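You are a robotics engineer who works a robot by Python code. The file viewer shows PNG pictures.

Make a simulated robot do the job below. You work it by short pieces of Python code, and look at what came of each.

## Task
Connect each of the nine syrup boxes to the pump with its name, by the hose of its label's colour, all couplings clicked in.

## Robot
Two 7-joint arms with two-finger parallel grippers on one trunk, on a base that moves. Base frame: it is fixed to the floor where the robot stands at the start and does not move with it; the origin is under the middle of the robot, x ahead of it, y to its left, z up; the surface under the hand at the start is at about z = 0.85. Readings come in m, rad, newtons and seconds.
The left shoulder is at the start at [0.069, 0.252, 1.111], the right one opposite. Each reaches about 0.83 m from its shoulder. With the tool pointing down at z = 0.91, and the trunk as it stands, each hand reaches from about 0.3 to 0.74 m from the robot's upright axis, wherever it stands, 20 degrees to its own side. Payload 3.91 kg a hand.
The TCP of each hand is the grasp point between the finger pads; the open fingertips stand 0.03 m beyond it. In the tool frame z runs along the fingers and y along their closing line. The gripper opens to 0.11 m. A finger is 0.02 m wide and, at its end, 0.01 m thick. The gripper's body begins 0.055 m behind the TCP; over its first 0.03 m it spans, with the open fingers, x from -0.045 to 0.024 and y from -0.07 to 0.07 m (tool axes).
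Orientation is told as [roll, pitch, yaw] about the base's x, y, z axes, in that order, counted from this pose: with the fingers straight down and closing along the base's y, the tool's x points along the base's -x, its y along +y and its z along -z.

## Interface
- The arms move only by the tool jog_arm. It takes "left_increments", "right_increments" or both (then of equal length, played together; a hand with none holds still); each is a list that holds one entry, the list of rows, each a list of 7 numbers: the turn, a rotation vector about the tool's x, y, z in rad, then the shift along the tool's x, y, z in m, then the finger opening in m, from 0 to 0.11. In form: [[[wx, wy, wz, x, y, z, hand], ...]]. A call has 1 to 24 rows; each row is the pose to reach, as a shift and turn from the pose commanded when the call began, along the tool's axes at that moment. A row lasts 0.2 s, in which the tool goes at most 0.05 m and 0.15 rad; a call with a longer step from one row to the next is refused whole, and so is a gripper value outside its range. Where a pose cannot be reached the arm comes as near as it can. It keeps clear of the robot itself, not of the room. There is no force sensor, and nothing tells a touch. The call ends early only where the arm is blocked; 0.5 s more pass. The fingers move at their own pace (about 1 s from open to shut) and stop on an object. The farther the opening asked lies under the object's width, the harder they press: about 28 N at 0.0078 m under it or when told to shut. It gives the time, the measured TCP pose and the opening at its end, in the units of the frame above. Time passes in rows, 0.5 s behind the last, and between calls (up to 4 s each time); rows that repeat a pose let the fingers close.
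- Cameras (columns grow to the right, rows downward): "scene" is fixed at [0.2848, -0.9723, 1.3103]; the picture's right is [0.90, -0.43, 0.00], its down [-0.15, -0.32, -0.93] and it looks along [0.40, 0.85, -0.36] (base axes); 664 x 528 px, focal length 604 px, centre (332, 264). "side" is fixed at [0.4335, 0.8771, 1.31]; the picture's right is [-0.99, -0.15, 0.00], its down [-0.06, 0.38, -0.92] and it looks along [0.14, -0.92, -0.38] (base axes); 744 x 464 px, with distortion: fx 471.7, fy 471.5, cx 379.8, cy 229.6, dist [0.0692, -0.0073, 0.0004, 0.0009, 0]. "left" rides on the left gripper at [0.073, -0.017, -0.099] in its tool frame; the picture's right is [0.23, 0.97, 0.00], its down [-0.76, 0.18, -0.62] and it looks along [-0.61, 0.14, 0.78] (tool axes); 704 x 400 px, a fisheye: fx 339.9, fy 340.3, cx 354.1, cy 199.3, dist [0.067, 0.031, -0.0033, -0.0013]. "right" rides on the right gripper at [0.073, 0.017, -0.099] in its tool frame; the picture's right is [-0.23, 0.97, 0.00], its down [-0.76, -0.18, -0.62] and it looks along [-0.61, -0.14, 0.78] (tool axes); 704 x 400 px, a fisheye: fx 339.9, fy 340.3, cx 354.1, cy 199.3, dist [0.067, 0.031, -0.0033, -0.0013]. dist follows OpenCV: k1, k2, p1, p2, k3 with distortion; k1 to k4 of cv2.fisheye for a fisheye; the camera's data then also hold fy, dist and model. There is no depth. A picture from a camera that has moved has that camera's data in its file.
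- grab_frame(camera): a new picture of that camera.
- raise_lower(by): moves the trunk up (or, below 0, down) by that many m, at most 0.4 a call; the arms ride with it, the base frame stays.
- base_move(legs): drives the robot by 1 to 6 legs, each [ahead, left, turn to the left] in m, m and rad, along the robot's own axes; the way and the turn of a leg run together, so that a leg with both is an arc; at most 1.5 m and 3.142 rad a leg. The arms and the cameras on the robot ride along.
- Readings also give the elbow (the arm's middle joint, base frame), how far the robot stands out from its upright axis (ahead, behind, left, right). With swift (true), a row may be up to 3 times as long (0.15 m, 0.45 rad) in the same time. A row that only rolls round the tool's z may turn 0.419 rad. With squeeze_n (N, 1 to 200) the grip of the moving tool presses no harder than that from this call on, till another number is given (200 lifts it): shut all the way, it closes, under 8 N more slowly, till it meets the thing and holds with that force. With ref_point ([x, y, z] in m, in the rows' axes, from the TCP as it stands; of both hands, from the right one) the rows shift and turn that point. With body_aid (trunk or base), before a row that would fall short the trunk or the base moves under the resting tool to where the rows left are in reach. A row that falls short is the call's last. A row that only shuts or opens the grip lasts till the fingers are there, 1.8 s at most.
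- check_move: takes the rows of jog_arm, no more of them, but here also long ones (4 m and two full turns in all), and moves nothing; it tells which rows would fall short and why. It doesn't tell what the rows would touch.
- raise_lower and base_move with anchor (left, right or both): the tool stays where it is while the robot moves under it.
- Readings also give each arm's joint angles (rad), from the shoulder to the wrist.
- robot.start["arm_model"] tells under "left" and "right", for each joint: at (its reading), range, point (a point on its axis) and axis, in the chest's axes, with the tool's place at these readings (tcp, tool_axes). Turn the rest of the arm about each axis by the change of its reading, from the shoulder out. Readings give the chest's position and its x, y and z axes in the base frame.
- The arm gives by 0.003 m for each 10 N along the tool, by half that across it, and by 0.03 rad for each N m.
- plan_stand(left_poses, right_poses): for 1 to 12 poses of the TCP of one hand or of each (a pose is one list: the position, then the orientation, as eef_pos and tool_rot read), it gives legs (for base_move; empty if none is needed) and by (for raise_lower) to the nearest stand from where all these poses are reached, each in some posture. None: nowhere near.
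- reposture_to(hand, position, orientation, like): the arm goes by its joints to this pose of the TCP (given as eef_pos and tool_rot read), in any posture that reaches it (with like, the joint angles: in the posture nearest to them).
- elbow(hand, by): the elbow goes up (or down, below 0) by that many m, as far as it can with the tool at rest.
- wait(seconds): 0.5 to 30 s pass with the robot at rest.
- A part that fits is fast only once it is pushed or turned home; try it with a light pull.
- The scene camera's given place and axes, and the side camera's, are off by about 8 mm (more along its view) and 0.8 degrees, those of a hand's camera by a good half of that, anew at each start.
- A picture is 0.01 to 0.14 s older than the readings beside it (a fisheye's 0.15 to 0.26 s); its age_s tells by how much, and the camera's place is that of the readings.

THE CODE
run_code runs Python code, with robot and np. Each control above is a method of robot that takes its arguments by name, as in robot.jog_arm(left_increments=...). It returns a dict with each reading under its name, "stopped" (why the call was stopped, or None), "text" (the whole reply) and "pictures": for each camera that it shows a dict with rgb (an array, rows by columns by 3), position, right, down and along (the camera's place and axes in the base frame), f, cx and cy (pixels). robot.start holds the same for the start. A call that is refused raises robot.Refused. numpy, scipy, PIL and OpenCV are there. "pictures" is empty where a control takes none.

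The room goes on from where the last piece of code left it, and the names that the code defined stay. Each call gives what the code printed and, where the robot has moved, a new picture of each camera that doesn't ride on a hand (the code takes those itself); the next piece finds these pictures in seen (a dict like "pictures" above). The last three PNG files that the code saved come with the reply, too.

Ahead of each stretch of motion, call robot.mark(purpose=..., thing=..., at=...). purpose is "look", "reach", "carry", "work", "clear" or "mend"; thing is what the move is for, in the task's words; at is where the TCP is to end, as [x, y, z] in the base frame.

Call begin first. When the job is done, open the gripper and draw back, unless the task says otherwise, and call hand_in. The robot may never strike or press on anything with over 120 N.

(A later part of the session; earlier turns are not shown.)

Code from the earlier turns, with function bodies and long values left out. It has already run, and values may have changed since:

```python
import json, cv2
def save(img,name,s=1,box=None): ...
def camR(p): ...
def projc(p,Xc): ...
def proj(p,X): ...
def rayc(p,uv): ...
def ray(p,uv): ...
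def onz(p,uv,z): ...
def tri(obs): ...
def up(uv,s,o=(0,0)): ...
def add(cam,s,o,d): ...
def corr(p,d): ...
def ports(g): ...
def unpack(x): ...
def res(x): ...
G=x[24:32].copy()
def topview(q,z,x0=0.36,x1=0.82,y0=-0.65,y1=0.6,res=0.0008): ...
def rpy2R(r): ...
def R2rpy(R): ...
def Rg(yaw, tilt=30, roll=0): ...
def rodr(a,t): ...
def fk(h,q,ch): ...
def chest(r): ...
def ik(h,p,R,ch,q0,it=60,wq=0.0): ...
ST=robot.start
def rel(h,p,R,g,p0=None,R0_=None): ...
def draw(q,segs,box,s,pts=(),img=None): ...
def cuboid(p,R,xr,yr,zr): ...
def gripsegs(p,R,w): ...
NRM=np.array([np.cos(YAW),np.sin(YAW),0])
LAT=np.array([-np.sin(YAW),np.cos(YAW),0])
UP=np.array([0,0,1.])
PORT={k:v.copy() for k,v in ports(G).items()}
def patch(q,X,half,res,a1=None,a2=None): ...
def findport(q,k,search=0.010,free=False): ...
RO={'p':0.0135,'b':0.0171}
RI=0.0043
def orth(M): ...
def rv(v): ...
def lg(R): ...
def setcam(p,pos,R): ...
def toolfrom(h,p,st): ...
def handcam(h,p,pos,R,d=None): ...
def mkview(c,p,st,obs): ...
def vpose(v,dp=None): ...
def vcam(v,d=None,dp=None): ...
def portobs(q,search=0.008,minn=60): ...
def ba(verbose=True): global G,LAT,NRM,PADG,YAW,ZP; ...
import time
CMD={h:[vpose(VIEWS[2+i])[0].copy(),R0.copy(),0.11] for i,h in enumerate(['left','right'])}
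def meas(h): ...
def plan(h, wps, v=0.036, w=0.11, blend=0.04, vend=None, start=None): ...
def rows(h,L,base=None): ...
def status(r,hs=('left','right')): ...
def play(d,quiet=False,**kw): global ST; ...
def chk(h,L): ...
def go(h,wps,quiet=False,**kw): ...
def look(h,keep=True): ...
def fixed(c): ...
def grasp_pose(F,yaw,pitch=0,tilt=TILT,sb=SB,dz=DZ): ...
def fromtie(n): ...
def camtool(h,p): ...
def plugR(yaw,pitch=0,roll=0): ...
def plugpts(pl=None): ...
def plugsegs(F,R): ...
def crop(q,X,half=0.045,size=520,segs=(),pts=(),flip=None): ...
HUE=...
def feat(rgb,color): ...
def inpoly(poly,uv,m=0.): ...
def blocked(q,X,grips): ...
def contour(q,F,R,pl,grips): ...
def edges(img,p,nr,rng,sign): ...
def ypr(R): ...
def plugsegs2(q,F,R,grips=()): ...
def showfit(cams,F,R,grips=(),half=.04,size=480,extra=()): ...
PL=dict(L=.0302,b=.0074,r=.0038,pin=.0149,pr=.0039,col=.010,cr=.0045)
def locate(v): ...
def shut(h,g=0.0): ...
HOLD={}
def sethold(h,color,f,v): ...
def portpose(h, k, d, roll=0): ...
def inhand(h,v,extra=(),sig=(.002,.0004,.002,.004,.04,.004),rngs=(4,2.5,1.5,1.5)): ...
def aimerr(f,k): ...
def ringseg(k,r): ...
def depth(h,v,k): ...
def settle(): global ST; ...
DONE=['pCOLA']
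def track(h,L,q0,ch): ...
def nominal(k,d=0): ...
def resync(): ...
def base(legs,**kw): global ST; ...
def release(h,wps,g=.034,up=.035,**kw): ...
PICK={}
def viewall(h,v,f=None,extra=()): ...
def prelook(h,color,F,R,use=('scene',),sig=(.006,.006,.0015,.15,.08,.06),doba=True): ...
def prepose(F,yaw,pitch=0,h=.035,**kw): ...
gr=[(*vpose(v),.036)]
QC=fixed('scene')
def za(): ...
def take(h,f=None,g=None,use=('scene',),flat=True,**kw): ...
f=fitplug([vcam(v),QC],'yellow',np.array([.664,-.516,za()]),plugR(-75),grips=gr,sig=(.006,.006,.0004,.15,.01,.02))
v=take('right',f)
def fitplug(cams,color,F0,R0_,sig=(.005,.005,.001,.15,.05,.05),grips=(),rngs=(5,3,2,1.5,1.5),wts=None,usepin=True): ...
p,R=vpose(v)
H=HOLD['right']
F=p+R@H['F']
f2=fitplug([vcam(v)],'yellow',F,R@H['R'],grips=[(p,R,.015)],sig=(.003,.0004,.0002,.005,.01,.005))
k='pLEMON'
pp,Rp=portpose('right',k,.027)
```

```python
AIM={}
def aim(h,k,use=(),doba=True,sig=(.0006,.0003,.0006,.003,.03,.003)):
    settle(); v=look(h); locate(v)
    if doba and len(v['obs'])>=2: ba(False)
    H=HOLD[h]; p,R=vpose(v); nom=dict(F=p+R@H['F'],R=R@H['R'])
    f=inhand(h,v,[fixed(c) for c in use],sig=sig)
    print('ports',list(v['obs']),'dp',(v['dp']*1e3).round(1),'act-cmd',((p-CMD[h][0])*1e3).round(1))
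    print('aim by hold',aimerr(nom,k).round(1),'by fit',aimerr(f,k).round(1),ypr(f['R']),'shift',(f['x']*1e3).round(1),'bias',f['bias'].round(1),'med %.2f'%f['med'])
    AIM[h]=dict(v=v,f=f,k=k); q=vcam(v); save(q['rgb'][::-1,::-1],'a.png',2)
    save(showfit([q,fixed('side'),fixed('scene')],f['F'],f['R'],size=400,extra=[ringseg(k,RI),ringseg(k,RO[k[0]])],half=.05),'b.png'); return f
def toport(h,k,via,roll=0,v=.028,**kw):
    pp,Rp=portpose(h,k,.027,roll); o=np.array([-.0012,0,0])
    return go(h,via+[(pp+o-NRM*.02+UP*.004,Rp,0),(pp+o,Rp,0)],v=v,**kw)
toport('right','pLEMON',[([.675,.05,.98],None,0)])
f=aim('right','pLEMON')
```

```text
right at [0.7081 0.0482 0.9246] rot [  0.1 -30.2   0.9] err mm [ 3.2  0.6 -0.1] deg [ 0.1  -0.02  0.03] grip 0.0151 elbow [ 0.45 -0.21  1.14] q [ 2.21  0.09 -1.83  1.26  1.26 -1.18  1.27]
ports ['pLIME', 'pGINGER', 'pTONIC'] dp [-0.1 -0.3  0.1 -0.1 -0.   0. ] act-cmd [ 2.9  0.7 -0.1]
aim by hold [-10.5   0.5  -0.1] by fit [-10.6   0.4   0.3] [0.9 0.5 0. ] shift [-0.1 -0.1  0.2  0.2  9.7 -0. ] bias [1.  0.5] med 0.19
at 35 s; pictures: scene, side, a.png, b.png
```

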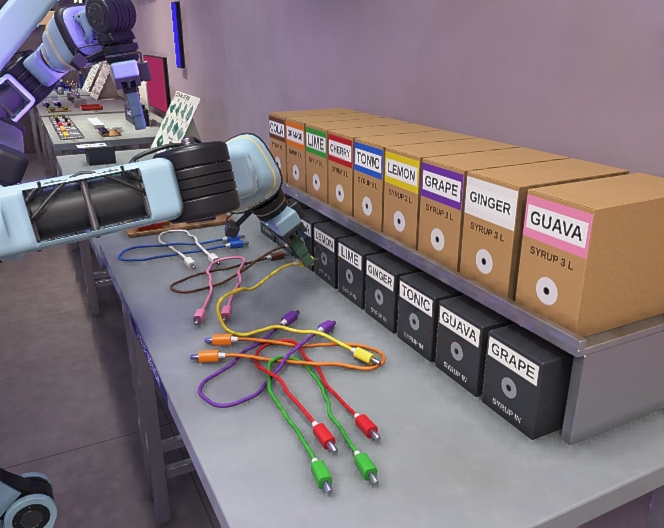

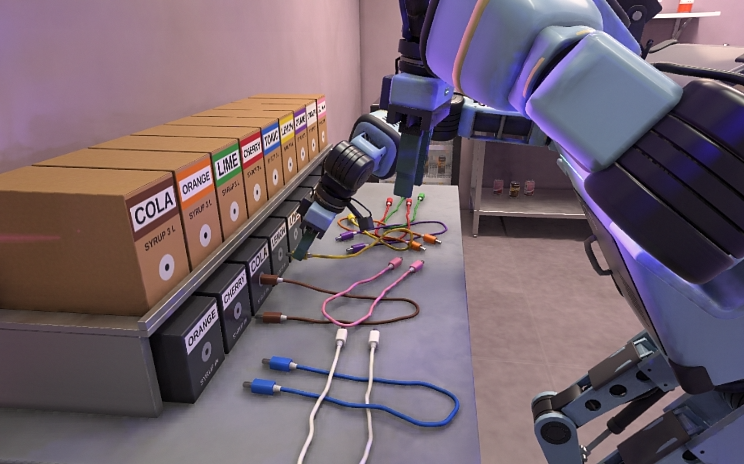

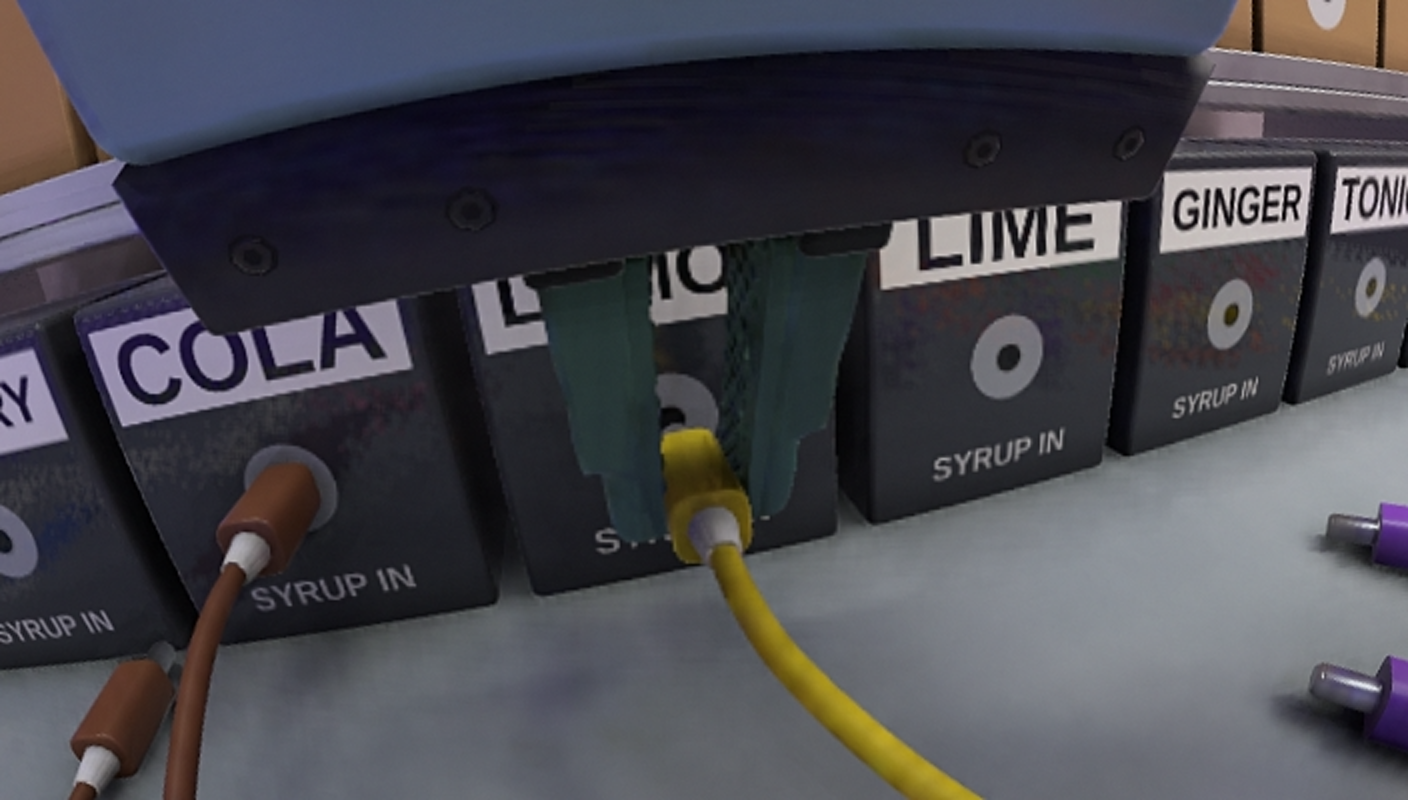

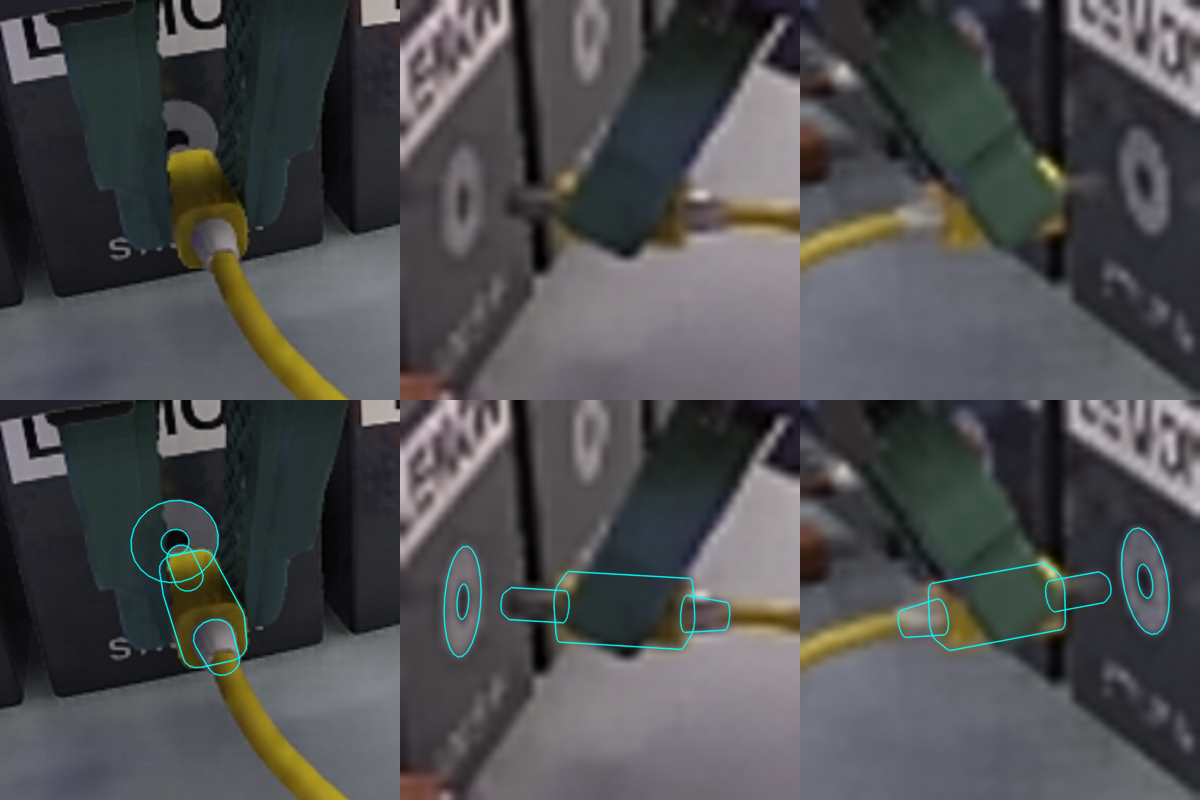

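```python
def press(h,over=.0035,pull=.0018,usefit=True):
    A=AIM[h]; k=A['k']; v=A['v']
    if usefit: sethold(h,HOLD[h]['color'],A['f'],v)
    p,R=vpose(v); H=HOLD[h]; o=CMD[h][0]-p
    tip=H['F']+H['R'][:,0]*PL['pin']*.7                      # keep the attitude; put the pin on the axis
    at=lambda d:PORT[k]-NRM*(d-PL['pin']*.7)-R@tip+o
    robot.mark(purpose='work',thing='press the %s coupling into the %s %s and try it with a light pull'%(H['color'],k[1:],'pump' if k[0]=='p' else 'box'),at=(at(0)-o).tolist())
    d0=-depth(h,v,k)[0]/1e3
    play({h:plan(h,[(at(min(.019,d0-.001)),None,0),(at(-over),None,0)],v=.006,blend=.003)},quiet=True)
    rd=lambda:((meas(h)[0]-v['pos']+p-(at(0)-o))@np.c_[NRM,LAT,UP]*1e3).round(1)
    print('pressed: reading from seat',rd())
    if rd()[0]<-6: print('NOT IN'); settle(); AIM[h]['v2']=locate(look(h,False)); viewall(h,AIM[h]['v2']); return False
    play({h:plan(h,[(at(pull),None,0)],v=.004)},quiet=True); settle()
    v2=locate(look(h,False)); f=inhand(h,v2,sig=(.0006,.0003,.0006,.003,.03,.003)); AIM[h]['v2']=v2
    print('pulled: reading',rd(),'face by ports',depth(h,v2,k).round(1),list(v2['obs']),'slip',(f['x']*1e3).round(1),'grip',ST[h+'_grip_width'])
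    q=vcam(v2); save(showfit([q,fixed('side'),fixed('scene')],f['F'],f['R'],size=400,extra=[ringseg(k,RO[k[0]])],half=.04),'b.png')
    return True
press('right')
vl=locate(look('left',False)); save(np.vstack([topview(x,.854) for x in (vcam(vl),fixed('scene'))]),'c.png')
```

```text
hold [-12.0984  -0.3634  34.8758] tilt 29.6
pressed: reading from seat [-0.4 -0.5  0.6]
pulled: reading [-0.6 -0.5  0.1] face by ports [-0.6 -0.  -0.5] ['pLIME', 'pGINGER'] slip [-0.1 -0.   0.1  0.3 -1.9  0. ] grip 0.0151
at 38 s; pictures: scene, side, b.png, c.png
```

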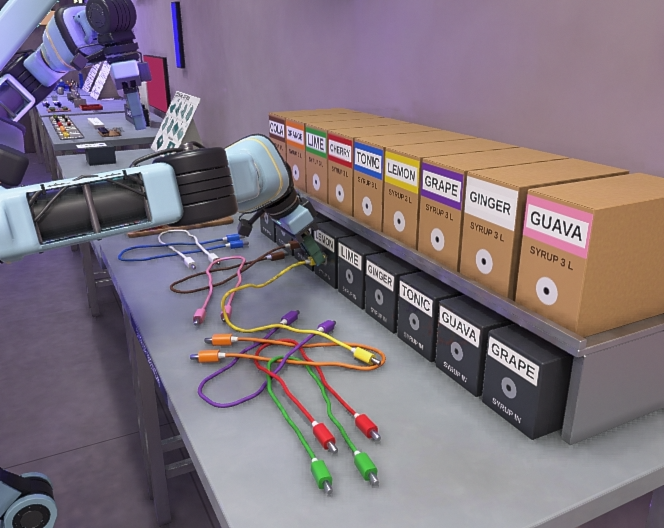

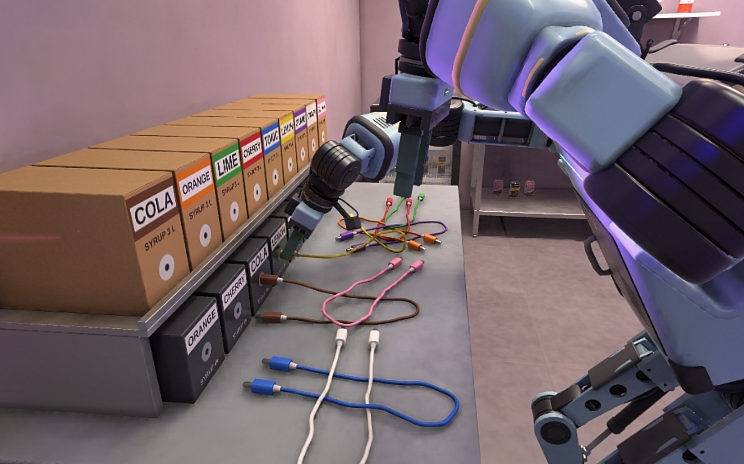

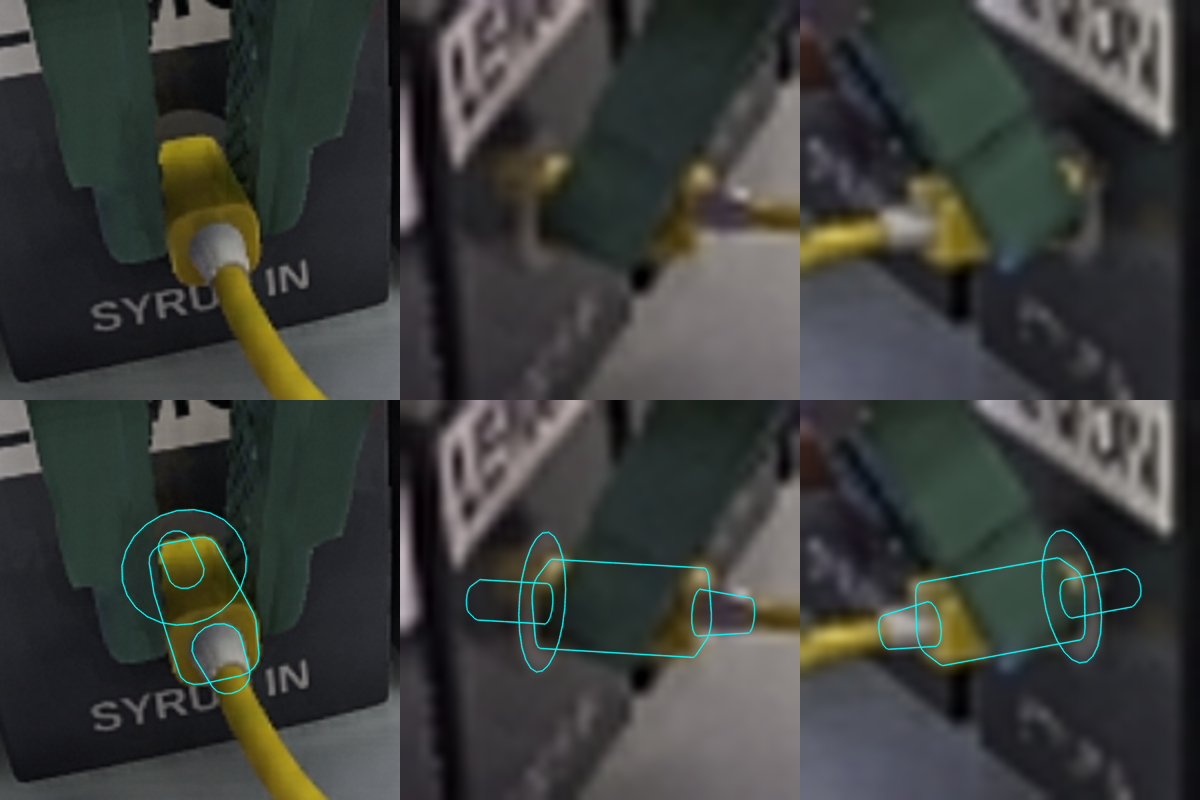

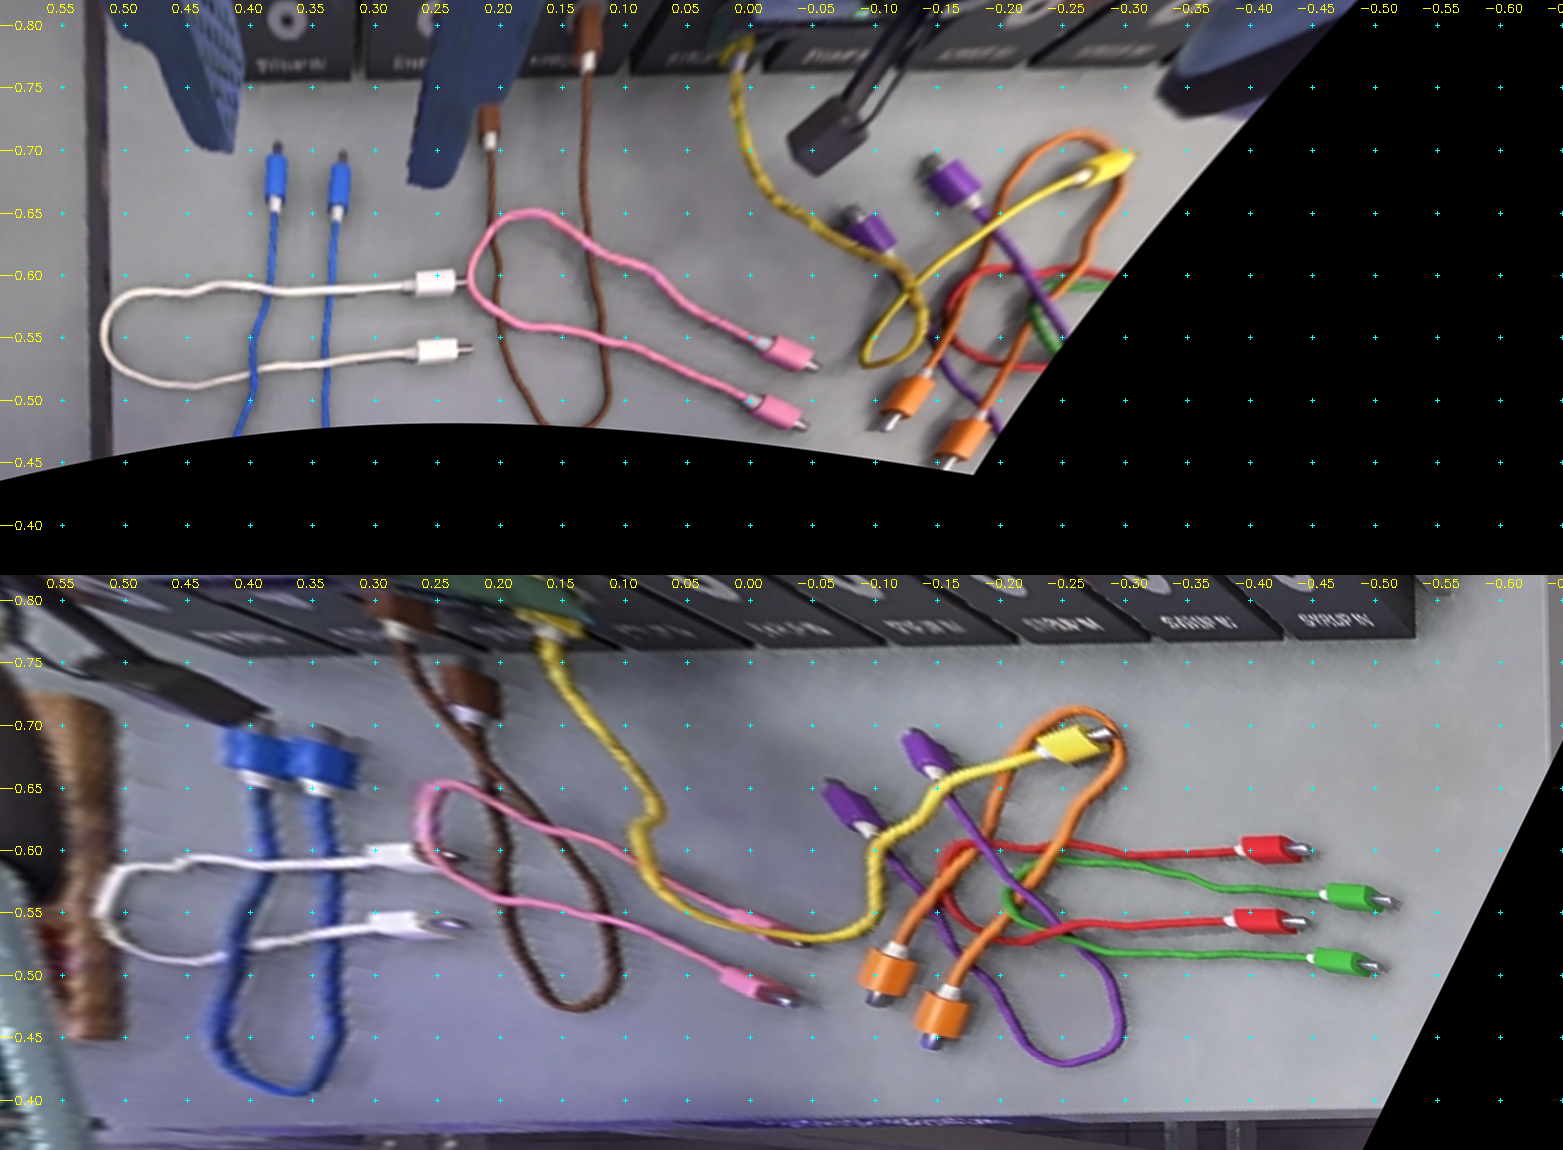

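```python
DONE.append('pLEMON')
QC,QS=fixed('scene'),fixed('side'); QL=vcam(vl)
f=fitplug([QC,QL],'yellow',np.array([.692,-.283,.861]),plugR(-65),sig=(.012,.012,.004,.3,.15,.15),rngs=(8,6,4,3,2,1.5,1.5),usepin=False); print(f['F'],ypr(f['R']),f['sd']*1e3,f['med'])
save(showfit([QC,QL,QS],f['F'],f['R'],half=.06),'b.png')
```

```text
[ 0.6881 -0.2831  0.8628] [-68.7   1.5   1.6] [  0.9717   1.142    1.0338  58.4964  54.463  123.5117] 0.4169003596871607
at 38 s; pictures: b.png
```

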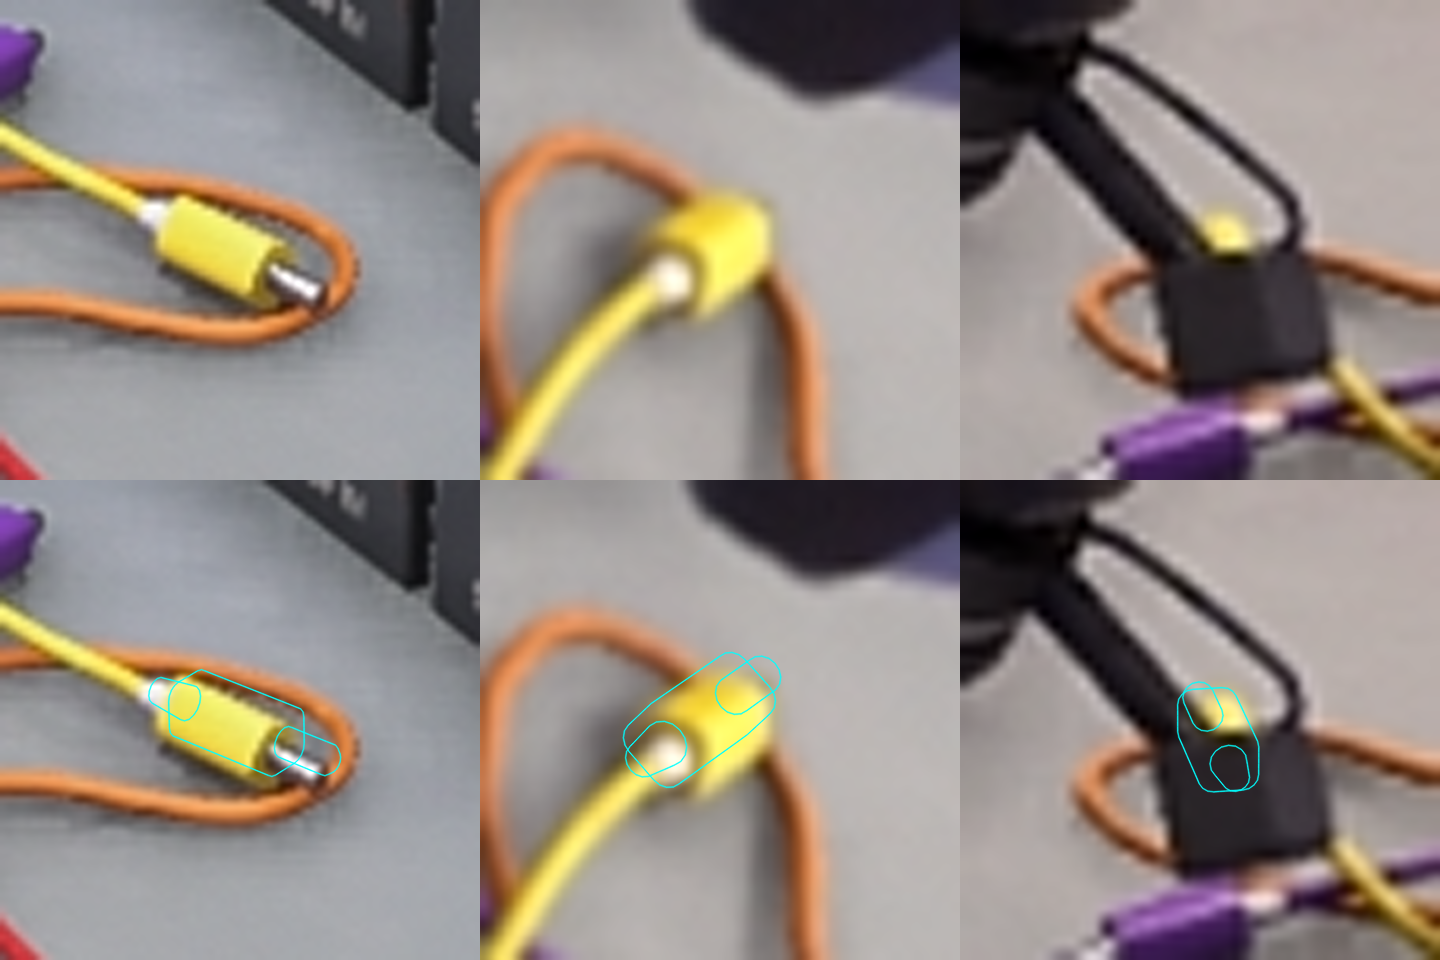

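```python
def search(cams,color,F0,yaw0,sd=(.01,.01,.003,15,6,10),pitch0=0,roll0=0,grips=(),n=160,it=14,zmin=True,seed=0):
    rs=np.random.RandomState(seed); M={k:np.vstack(g) for k,g in plugpts().items()}; C=[]; F0=np.array(F0,float)
    cen0=F0-plugR(yaw0,pitch0)[:,0]*.015
    for q in cams:
        uv=proj(q,cen0)[0]; sc=q['f']/np.linalg.norm(cen0-q['position']); r=int(.06*sc)+3; s=float(np.clip(2200/sc,1,5))
        x0,y0=int(uv[0])-r,int(uv[1])-r; N=int(2*r*s); t=(np.arange(N)+.5)/s-.5
        U,V=np.meshgrid(t+x0,t+y0); im=cv2.remap(np.ascontiguousarray(q['rgb']),U.astype(np.float32),V.astype(np.float32),cv2.INTER_CUBIC)
        c,l=feat(im,color); a=im.astype(np.float32); ch=a-a.mean(2,keepdims=True); nm=np.linalg.norm(ch,axis=2)+1e-6
        bg=np.median(l); wh=np.clip((l/bg-1.05)/.25,0,1)*np.clip((.30-nm/(l*100+20))/.12,0,1)
        if color=='white': m=wh
        else:
            h=np.array(HUE[color],np.float32); mh=h.mean(); h-=mh; ref=np.linalg.norm(h)/(mh*.6+50); h/=np.linalg.norm(h)
            m=np.clip((c/ref-.25)/.4,0,1)*np.clip(((ch@h)/nm-.86)/.07,0,1)
        ok=(U>0)&(V>0)&(U<q['rgb'].shape[1]-1)&(V<q['rgb'].shape[0]-1)
        if grips:
            d=ray(q,np.c_[U[::4,::4].ravel(),V[::4,::4].ravel()]); b=blocked(q,q['position']+d*np.linalg.norm(cen0-q['position']),grips).reshape(U[::4,::4].shape)
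            ok&=cv2.resize(b.astype(np.uint8),(N,N),interpolation=cv2.INTER_NEAREST)==0
        C.append((q,x0,y0,s,(2*m-1)*ok,(2*wh-1)*ok,(sc*s)**2*.0005))
    def pose(x): R=plugR(*x[3:]); return x[:3]+R[:,0]*.015,R
    def score(x):
        F,R=pose(x); S=0
        for q,x0,y0,s,m,wh,A in C:
            mk=np.zeros(m.shape,np.uint8); hull=lambda k:cv2.convexHull((((proj(q,F+M[k]@R.T)-[x0,y0]+.5)*s-.5)*8).astype(np.int32))
            order=['body','col'] if (q['position']-F)@R[:,0]<-.03 else ['col','body']
            for k in order: cv2.fillConvexPoly(mk,hull(k),1 if k=='body' else 2,8,3)
            S+=(m[mk==1].sum()+wh[mk==2].sum())/A
        low=(F+M['body']@R.T)[:,2].min()-(za()-PL['b'])
        return S-(min(low,0)/.002)**2*.1*zmin-.01*(((x-mu0)/sd0)**2).sum()
    mu0=np.r_[cen0,yaw0,pitch0,roll0]; sd0=np.array(sd,float); mu=mu0.copy(); cov=np.diag(sd0**2)
    for i in range(it):
        X=rs.multivariate_normal(mu,cov,n); sc=np.array([score(x) for x in X]); E=X[np.argsort(-sc)[:n//8]]
        cov=.7*((E-mu).T@(E-mu)/len(E))+.3*cov*.5; mu=E.mean(0)
    F,R=pose(mu); return dict(F=F,R=R,score=score(mu)/len(cams))
t=time.time(); f=search([QC,QL],'yellow',[.688,-.283,.861],-70); print(f['F'],ypr(f['R']),f['score'],time.time()-t)
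save(showfit([QC,QL,QS],f['F'],f['R'],half=.06),'b.png')
```

```text
[ 0.6847 -0.2832  0.8594] [-70.4  -4.9 -11.4] 0.7667680355106542 2.934426784515381
at 38 s; pictures: b.png
```

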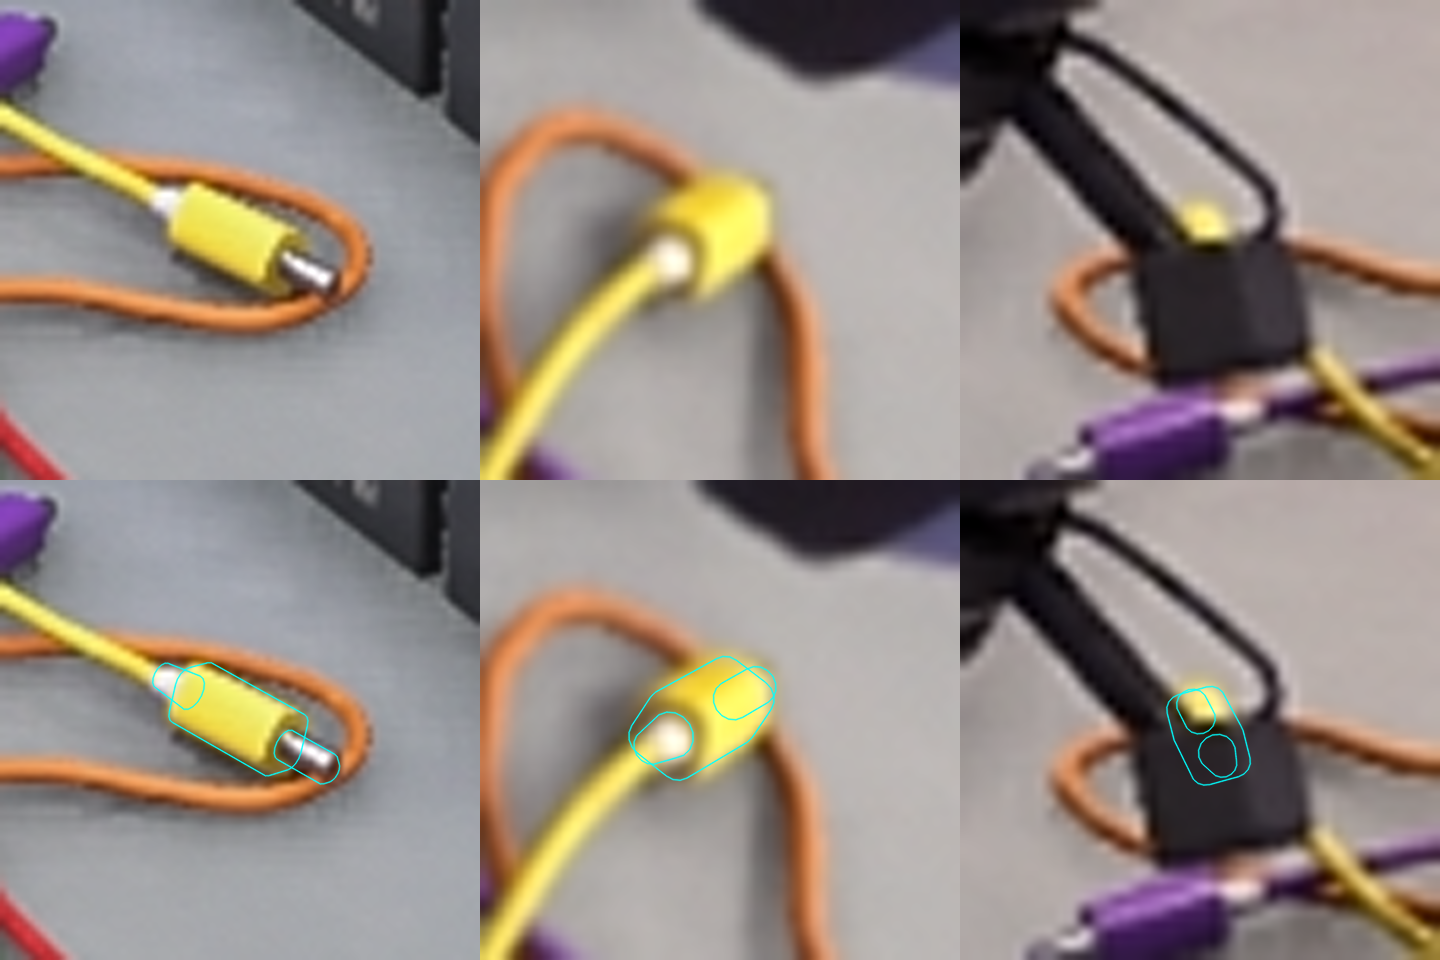

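```python
y_,pt,_=ypr(f['R']); p1,R1=prepose(f['F'],y_,pt)
robot.mark(purpose='reach',thing='other yellow hose coupling',at=(p1-UP*.035).tolist())
play({'right':release('right',[([.68,0.0,1.03],Rg(-10),.03),([.665,-.20,1.02],Rg(y_+8,25),.028),(p1,R1,.028)],g=.03)})
def prelook(h,color,F,R,use=('scene',),sd=(.004,.004,.002,6,4,15),doba=True,sig=(.002,.002,.001,.05,.05,.15)):
    settle(); v=look(h); locate(v)
    if doba and len(v['obs'])>=2: ba(False)
    gr=[(*vpose(v),ST[h+'_grip_width'])]; cams=[vcam(v)]+[fixed(c) if isinstance(c,str) else c for c in use]; y,p,r=ypr(R)
    f0=search(cams,color,F,y,sd,p,r,gr,n=120,it=10)
    f=fitplug(cams,color,f0['F'],f0['R'],grips=gr,sig=sig,rngs=(3,2,1.5,1.5))
    print('ports',list(v['obs']),'dp',(v['dp']*1e3).round(1),'act-cmd',((vpose(v)[0]-CMD[h][0])*1e3).round(1))
    print('search',f0['F'],ypr(f0['R']),'%.2f'%f0['score']); print('plug',f['F'],ypr(f['R']),'sd',(f['sd']*1e3).round(1),'med %.2f'%f['med'],'za %.4f'%za())
    PICK[h]=dict(color=color,f=f,v=v); viewall(h,v,f); return f
f=prelook('right','yellow',f['F'],f['R'])
```

```text
right at [ 0.6739 -0.2488  0.9204] rot [  0.1 -25.  -70.7] err mm [ 1.5 -0.1 -0.4] deg [ 0.15 -0.06 -0.25] grip 0.0288 elbow [ 0.42 -0.37  1.16] q [ 2.25  0.57 -1.92  1.42  1.37 -1.55  2.08]
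ports ['pTONIC'] dp [ 1.   0.5  0.5 -0.  -0.1  0.1] act-cmd [ 2.8  1.  -0.8]
search [ 0.6845 -0.2834  0.8599] [-69.7  -4.  -28.2] 0.72
plug [ 0.6845 -0.2834  0.8592] [-68.8  -2.7 -34.6] sd [ 0.4  0.2  0.3  8.  12.  43.5] med 0.23 za 0.8579
at 43 s; pictures: scene, side, a.png, b.png
```

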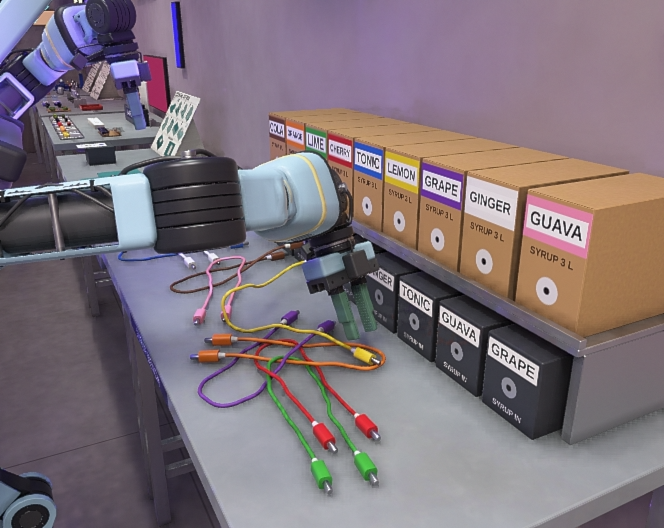

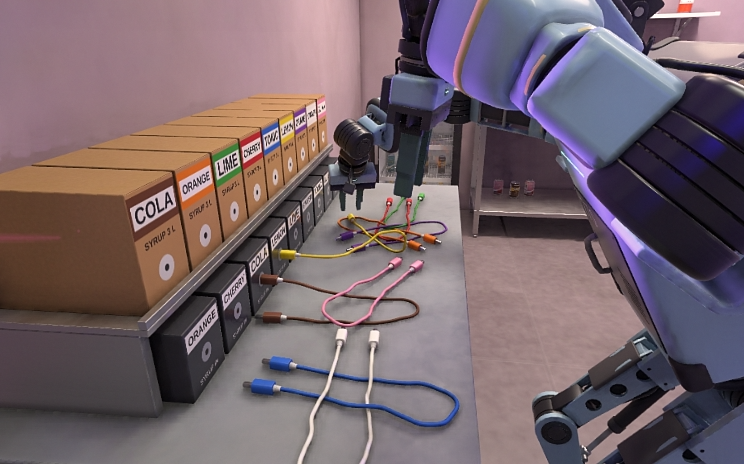

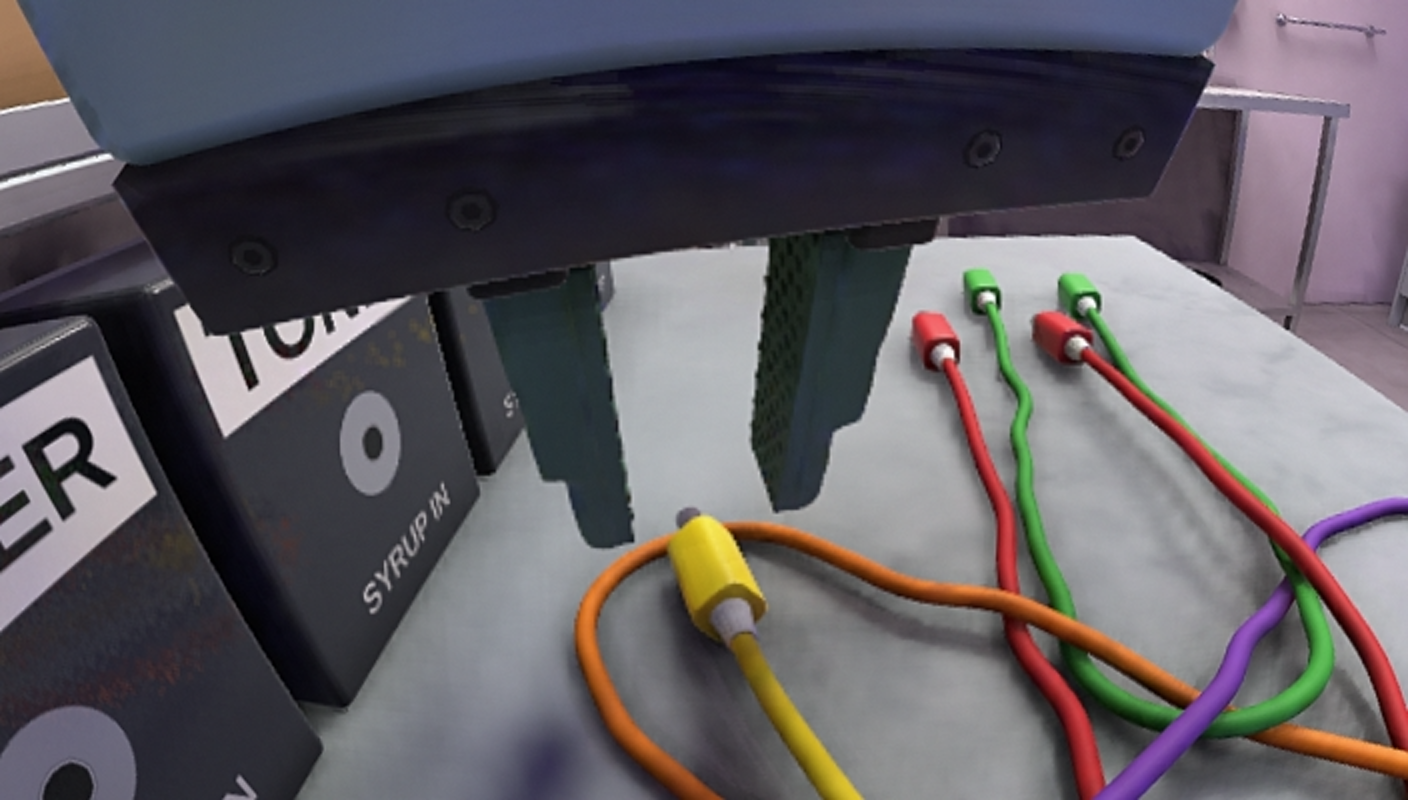

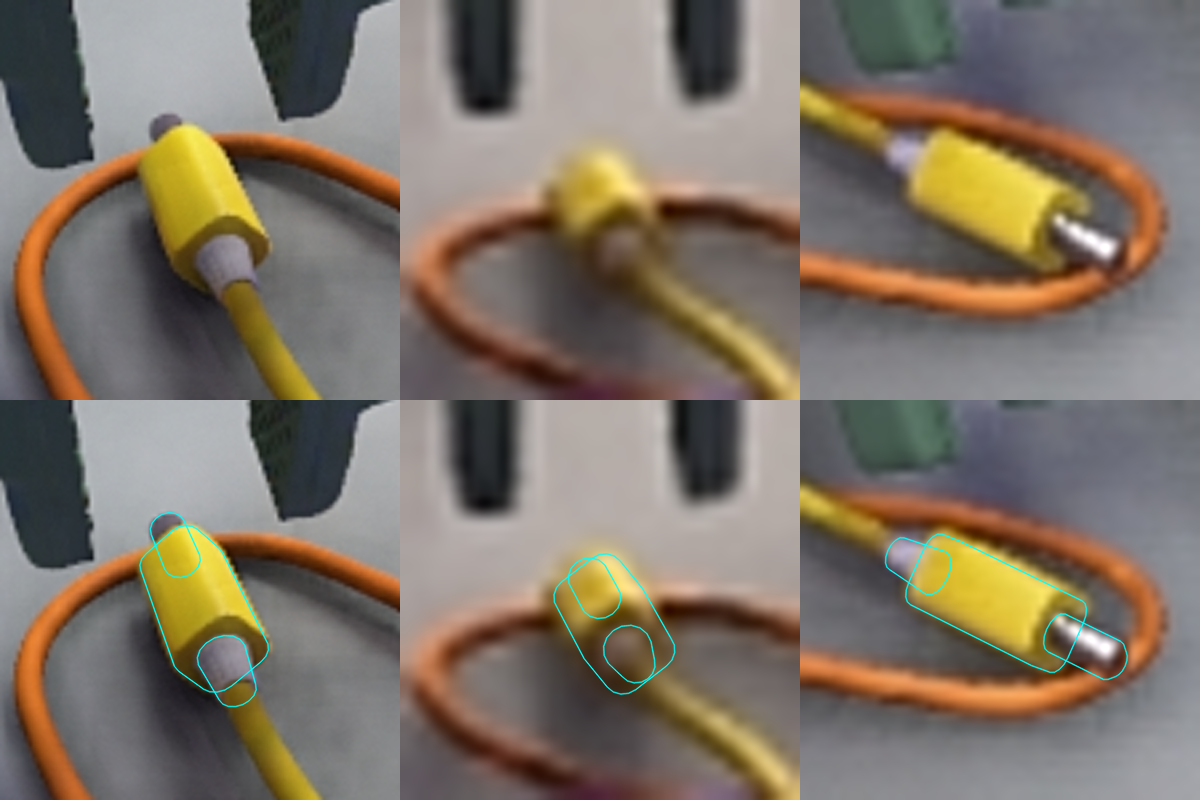

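```python
def holdfit(h,v,color,F,R,use=('scene',),sig=(.002,.0005,.002,.01,.08,.3),srch=True):
    p,Rt=vpose(v); gr=[(p,Rt,ST[h+'_grip_width'])]; cams=[vcam(v)]+[fixed(c) for c in use]
    a=R[:,0]-Rt[:,1]*(R[:,0]@Rt[:,1]); a/=np.linalg.norm(a); F=F-Rt[:,1]*((F-p)@Rt[:,1]); R2=np.c_[a,Rt[:,1],np.cross(a,Rt[:,1])]
    w=ST[h+'_grip_width']; best=None
    for ro in ([0] if w<.0157 else [-40,-20,20,40]):
        f=fitplug(cams,color,F,R2@rv([np.radians(ro),0,0]),grips=gr,sig=sig[:5]+((.02,) if w<.0157 else (.2,)),rngs=(5,3,2,1.5,1.5),wts=[1]+[.7]*len(use))
        if best is None or f['med']<best['med']: best=f
    return best
def sethold(h,color,f,v):
    p,R=vpose(v); Rt=R.T@f['R']; a=Rt[:,0].copy(); a[1]=0; a/=np.linalg.norm(a); y=np.array([0,1.,0]); R2=np.c_[a,y,np.cross(a,y)]
    ro=np.arctan2(Rt[:,1]@R2[:,2],Rt[:,1]@y) if ST[h+'_grip_width']>=.0157 else 0.
    HOLD[h]=dict(color=color,F=R.T@(f['F']-p),R=R2,roll=ro)
    print('hold',(HOLD[h]['F']*1e3).round(1),'tilt %.1f roll %.0f'%(np.degrees(np.arctan2(a[2],-a[0])),np.degrees(ro)))
def inhand(h,v,extra=(),sig=(.002,.0004,.002,.004,.04,.004),rngs=(4,2.5,1.5,1.5)):
    H=HOLD[h]; p,R=vpose(v); q=vcam(v); ro=H.get('roll',0) if ST[h+'_grip_width']>=.0157 else 0.
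    if ro: sig=tuple(sig[:5])+(.15,)
    return fitplug([q]+list(extra),H['color'],p+R@H['F'],R@H['R']@rv([ro,0,0]),sig=sig,grips=[(p,R,ST[h+'_grip_width'])],rngs=rngs,wts=[1]+[.8]*len(extra))
def take(h,f=None,g=None,use=('scene',),flat=True,roll=0,**kw):
    P_=PICK[h]; f=P_['f'] if f is None else f; y,pt,_=ypr(f['R']); pt=pt if abs(pt)>1.5 else 0
    pg,R=grasp_pose(f['F'],y,pt,**kw)
    if roll:
        Rr=rv(f['R'][:,0]*np.radians(roll)); pg=f['F']+Rr@(pg-f['F']); R=Rr@R
    o=CMD[h][0]-vpose(P_['v'])[0]; g=CMD[h][2] if g is None else g
    L=plan(h,[(pg+o+(CMD[h][0]-o-pg)*[.3,.3,.55],R,g),(pg+o,R,g)],v=.015,blend=.01)
    play({h:L+[(L[-1][0],L[-1][1],0.)]})
    v=locate(look(h,False)); print('tcp-aim',((vpose(v)[0]-pg)*1e3).round(1),list(v['obs']))
    F=f['F'].copy()
    if flat: F[2]=za()
    f2=holdfit(h,v,P_['color'],F,plugR(y,0) if flat else f['R'],() if flat else use,sig=(.003,.0004,.0002,.005,.01) if flat else (.002,.0005,.0015,.01,.08))
    print('plug',f2['F'],ypr(f2['R']),'shift',(f2['x']*1e3).round(1),'med %.2f'%f2['med']); sethold(h,P_['color'],f2,v); viewall(h,v,f2); return v
v=take('right',flat=False,dz=-.0015)
```

```text
right at [ 0.6749 -0.2573  0.8864] rot [  0.2 -27.3 -68.8] err mm [3.2 1.2 0.5] deg [ 0.08 -0.13  0.12] grip 0.0169 elbow [ 0.41 -0.37  1.14] q [ 2.2   0.58 -1.95  1.44  1.29 -1.5   2.09]
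tcp-aim [-0.3  0.1  1.1] []
plug [ 0.6839 -0.2817  0.8608] [-69.   -4.6 -21.6] shift [ -1.9  -0.5   1.4   7.  -32.6 -31.9] med 0.18
hold [-11.7   0.   34.5] tilt 31.8 roll -22
at 44 s; pictures: scene, side, a.png, b.png
```

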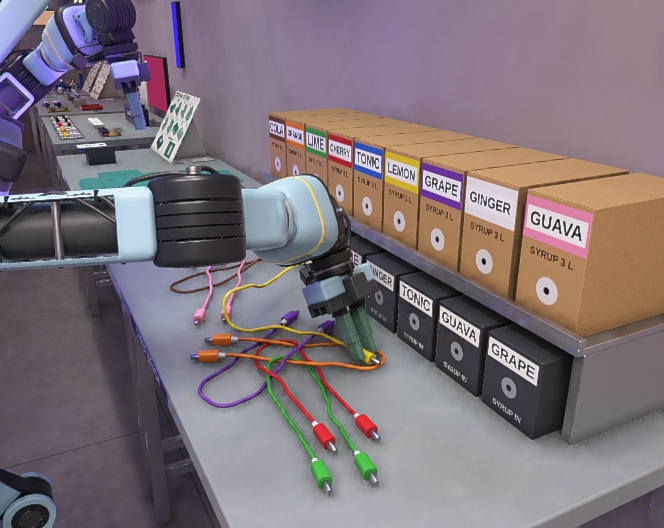

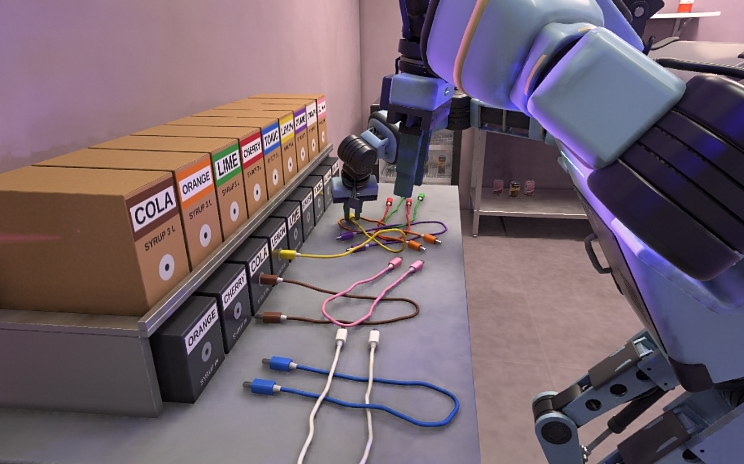

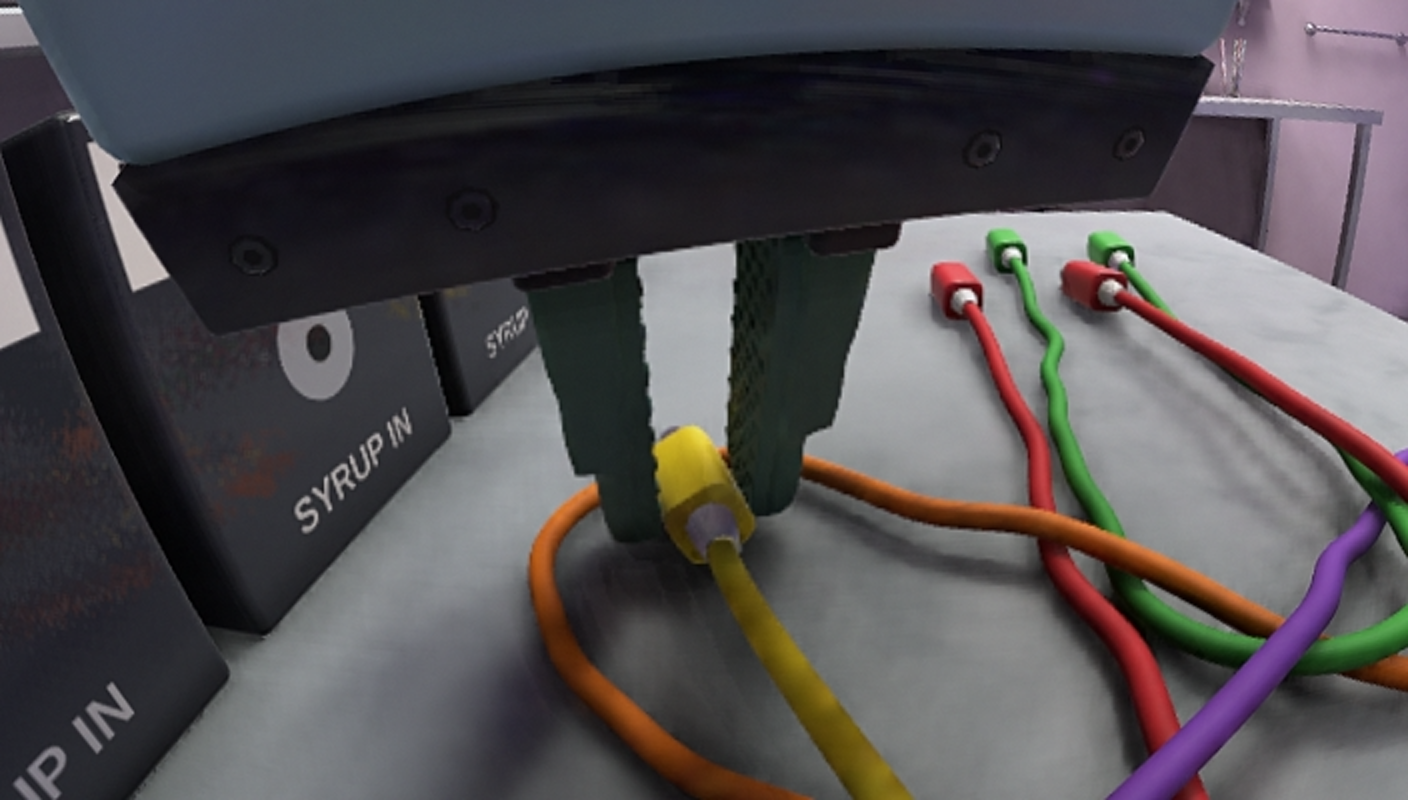

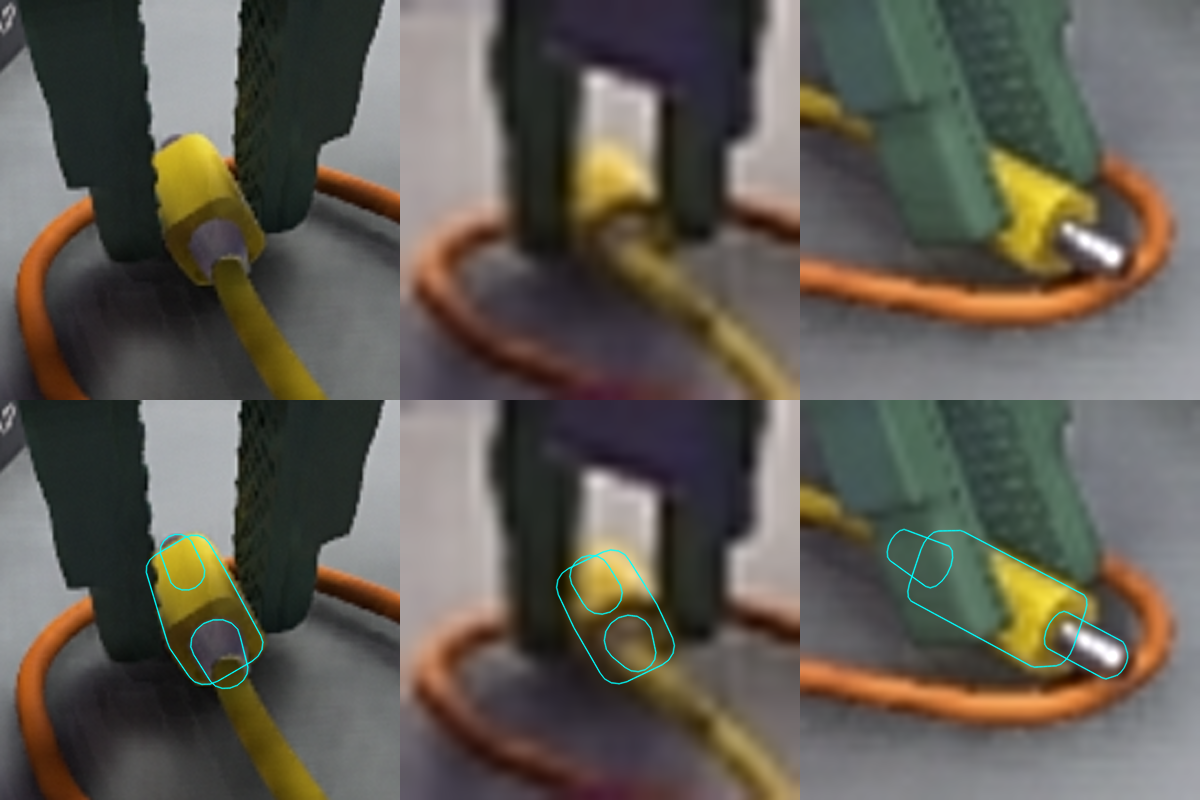

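```python
k='bLEMON'; pp,Rp=portpose('right',k,.027)
robot.mark(purpose='carry',thing='yellow hose coupling to the LEMON box',at=pp.tolist())
toport('right',k,[(CMD['right'][0]+[-.003,.005,.05],None,0),([.68,-.20,1.03],Rg(-25),0)])
f=aim('right',k,use=('side','scene'),sig=(.0015,.0004,.0015,.005,.06,.003))
```

```text
right at [ 0.746  -0.1625  1.0541] rot [  0.  -31.6   1. ] err mm [2.8 1.9 0.3] deg [-0.    0.22  0.08] grip 0.0169 elbow [ 0.41 -0.36  1.2 ] q [ 2.39  0.55 -1.77  1.36  1.44 -1.21  0.84]
ports ['bTONIC', 'pTONIC', 'bGRAPE', 'pGUAVA', 'bGINGER', 'pGRAPE', 'bGUAVA'] dp [ 0.4 -0.1  0.3  0.4 -0.1 -0.2] act-cmd [ 2.8  1.2 -0.1]
aim by hold [-10.4   1.2  -0.1] by fit [-9.7  1.1 -0.3] [  1.  -0. -25.] shift [  0.8  -0.   -0.3  -1.3   3.1 -55.9] bias [ 0.5  0.1  0.5  0.2  0.5 -0.1] med 0.23
at 48 s; pictures: scene, side, a.png, b.png
```

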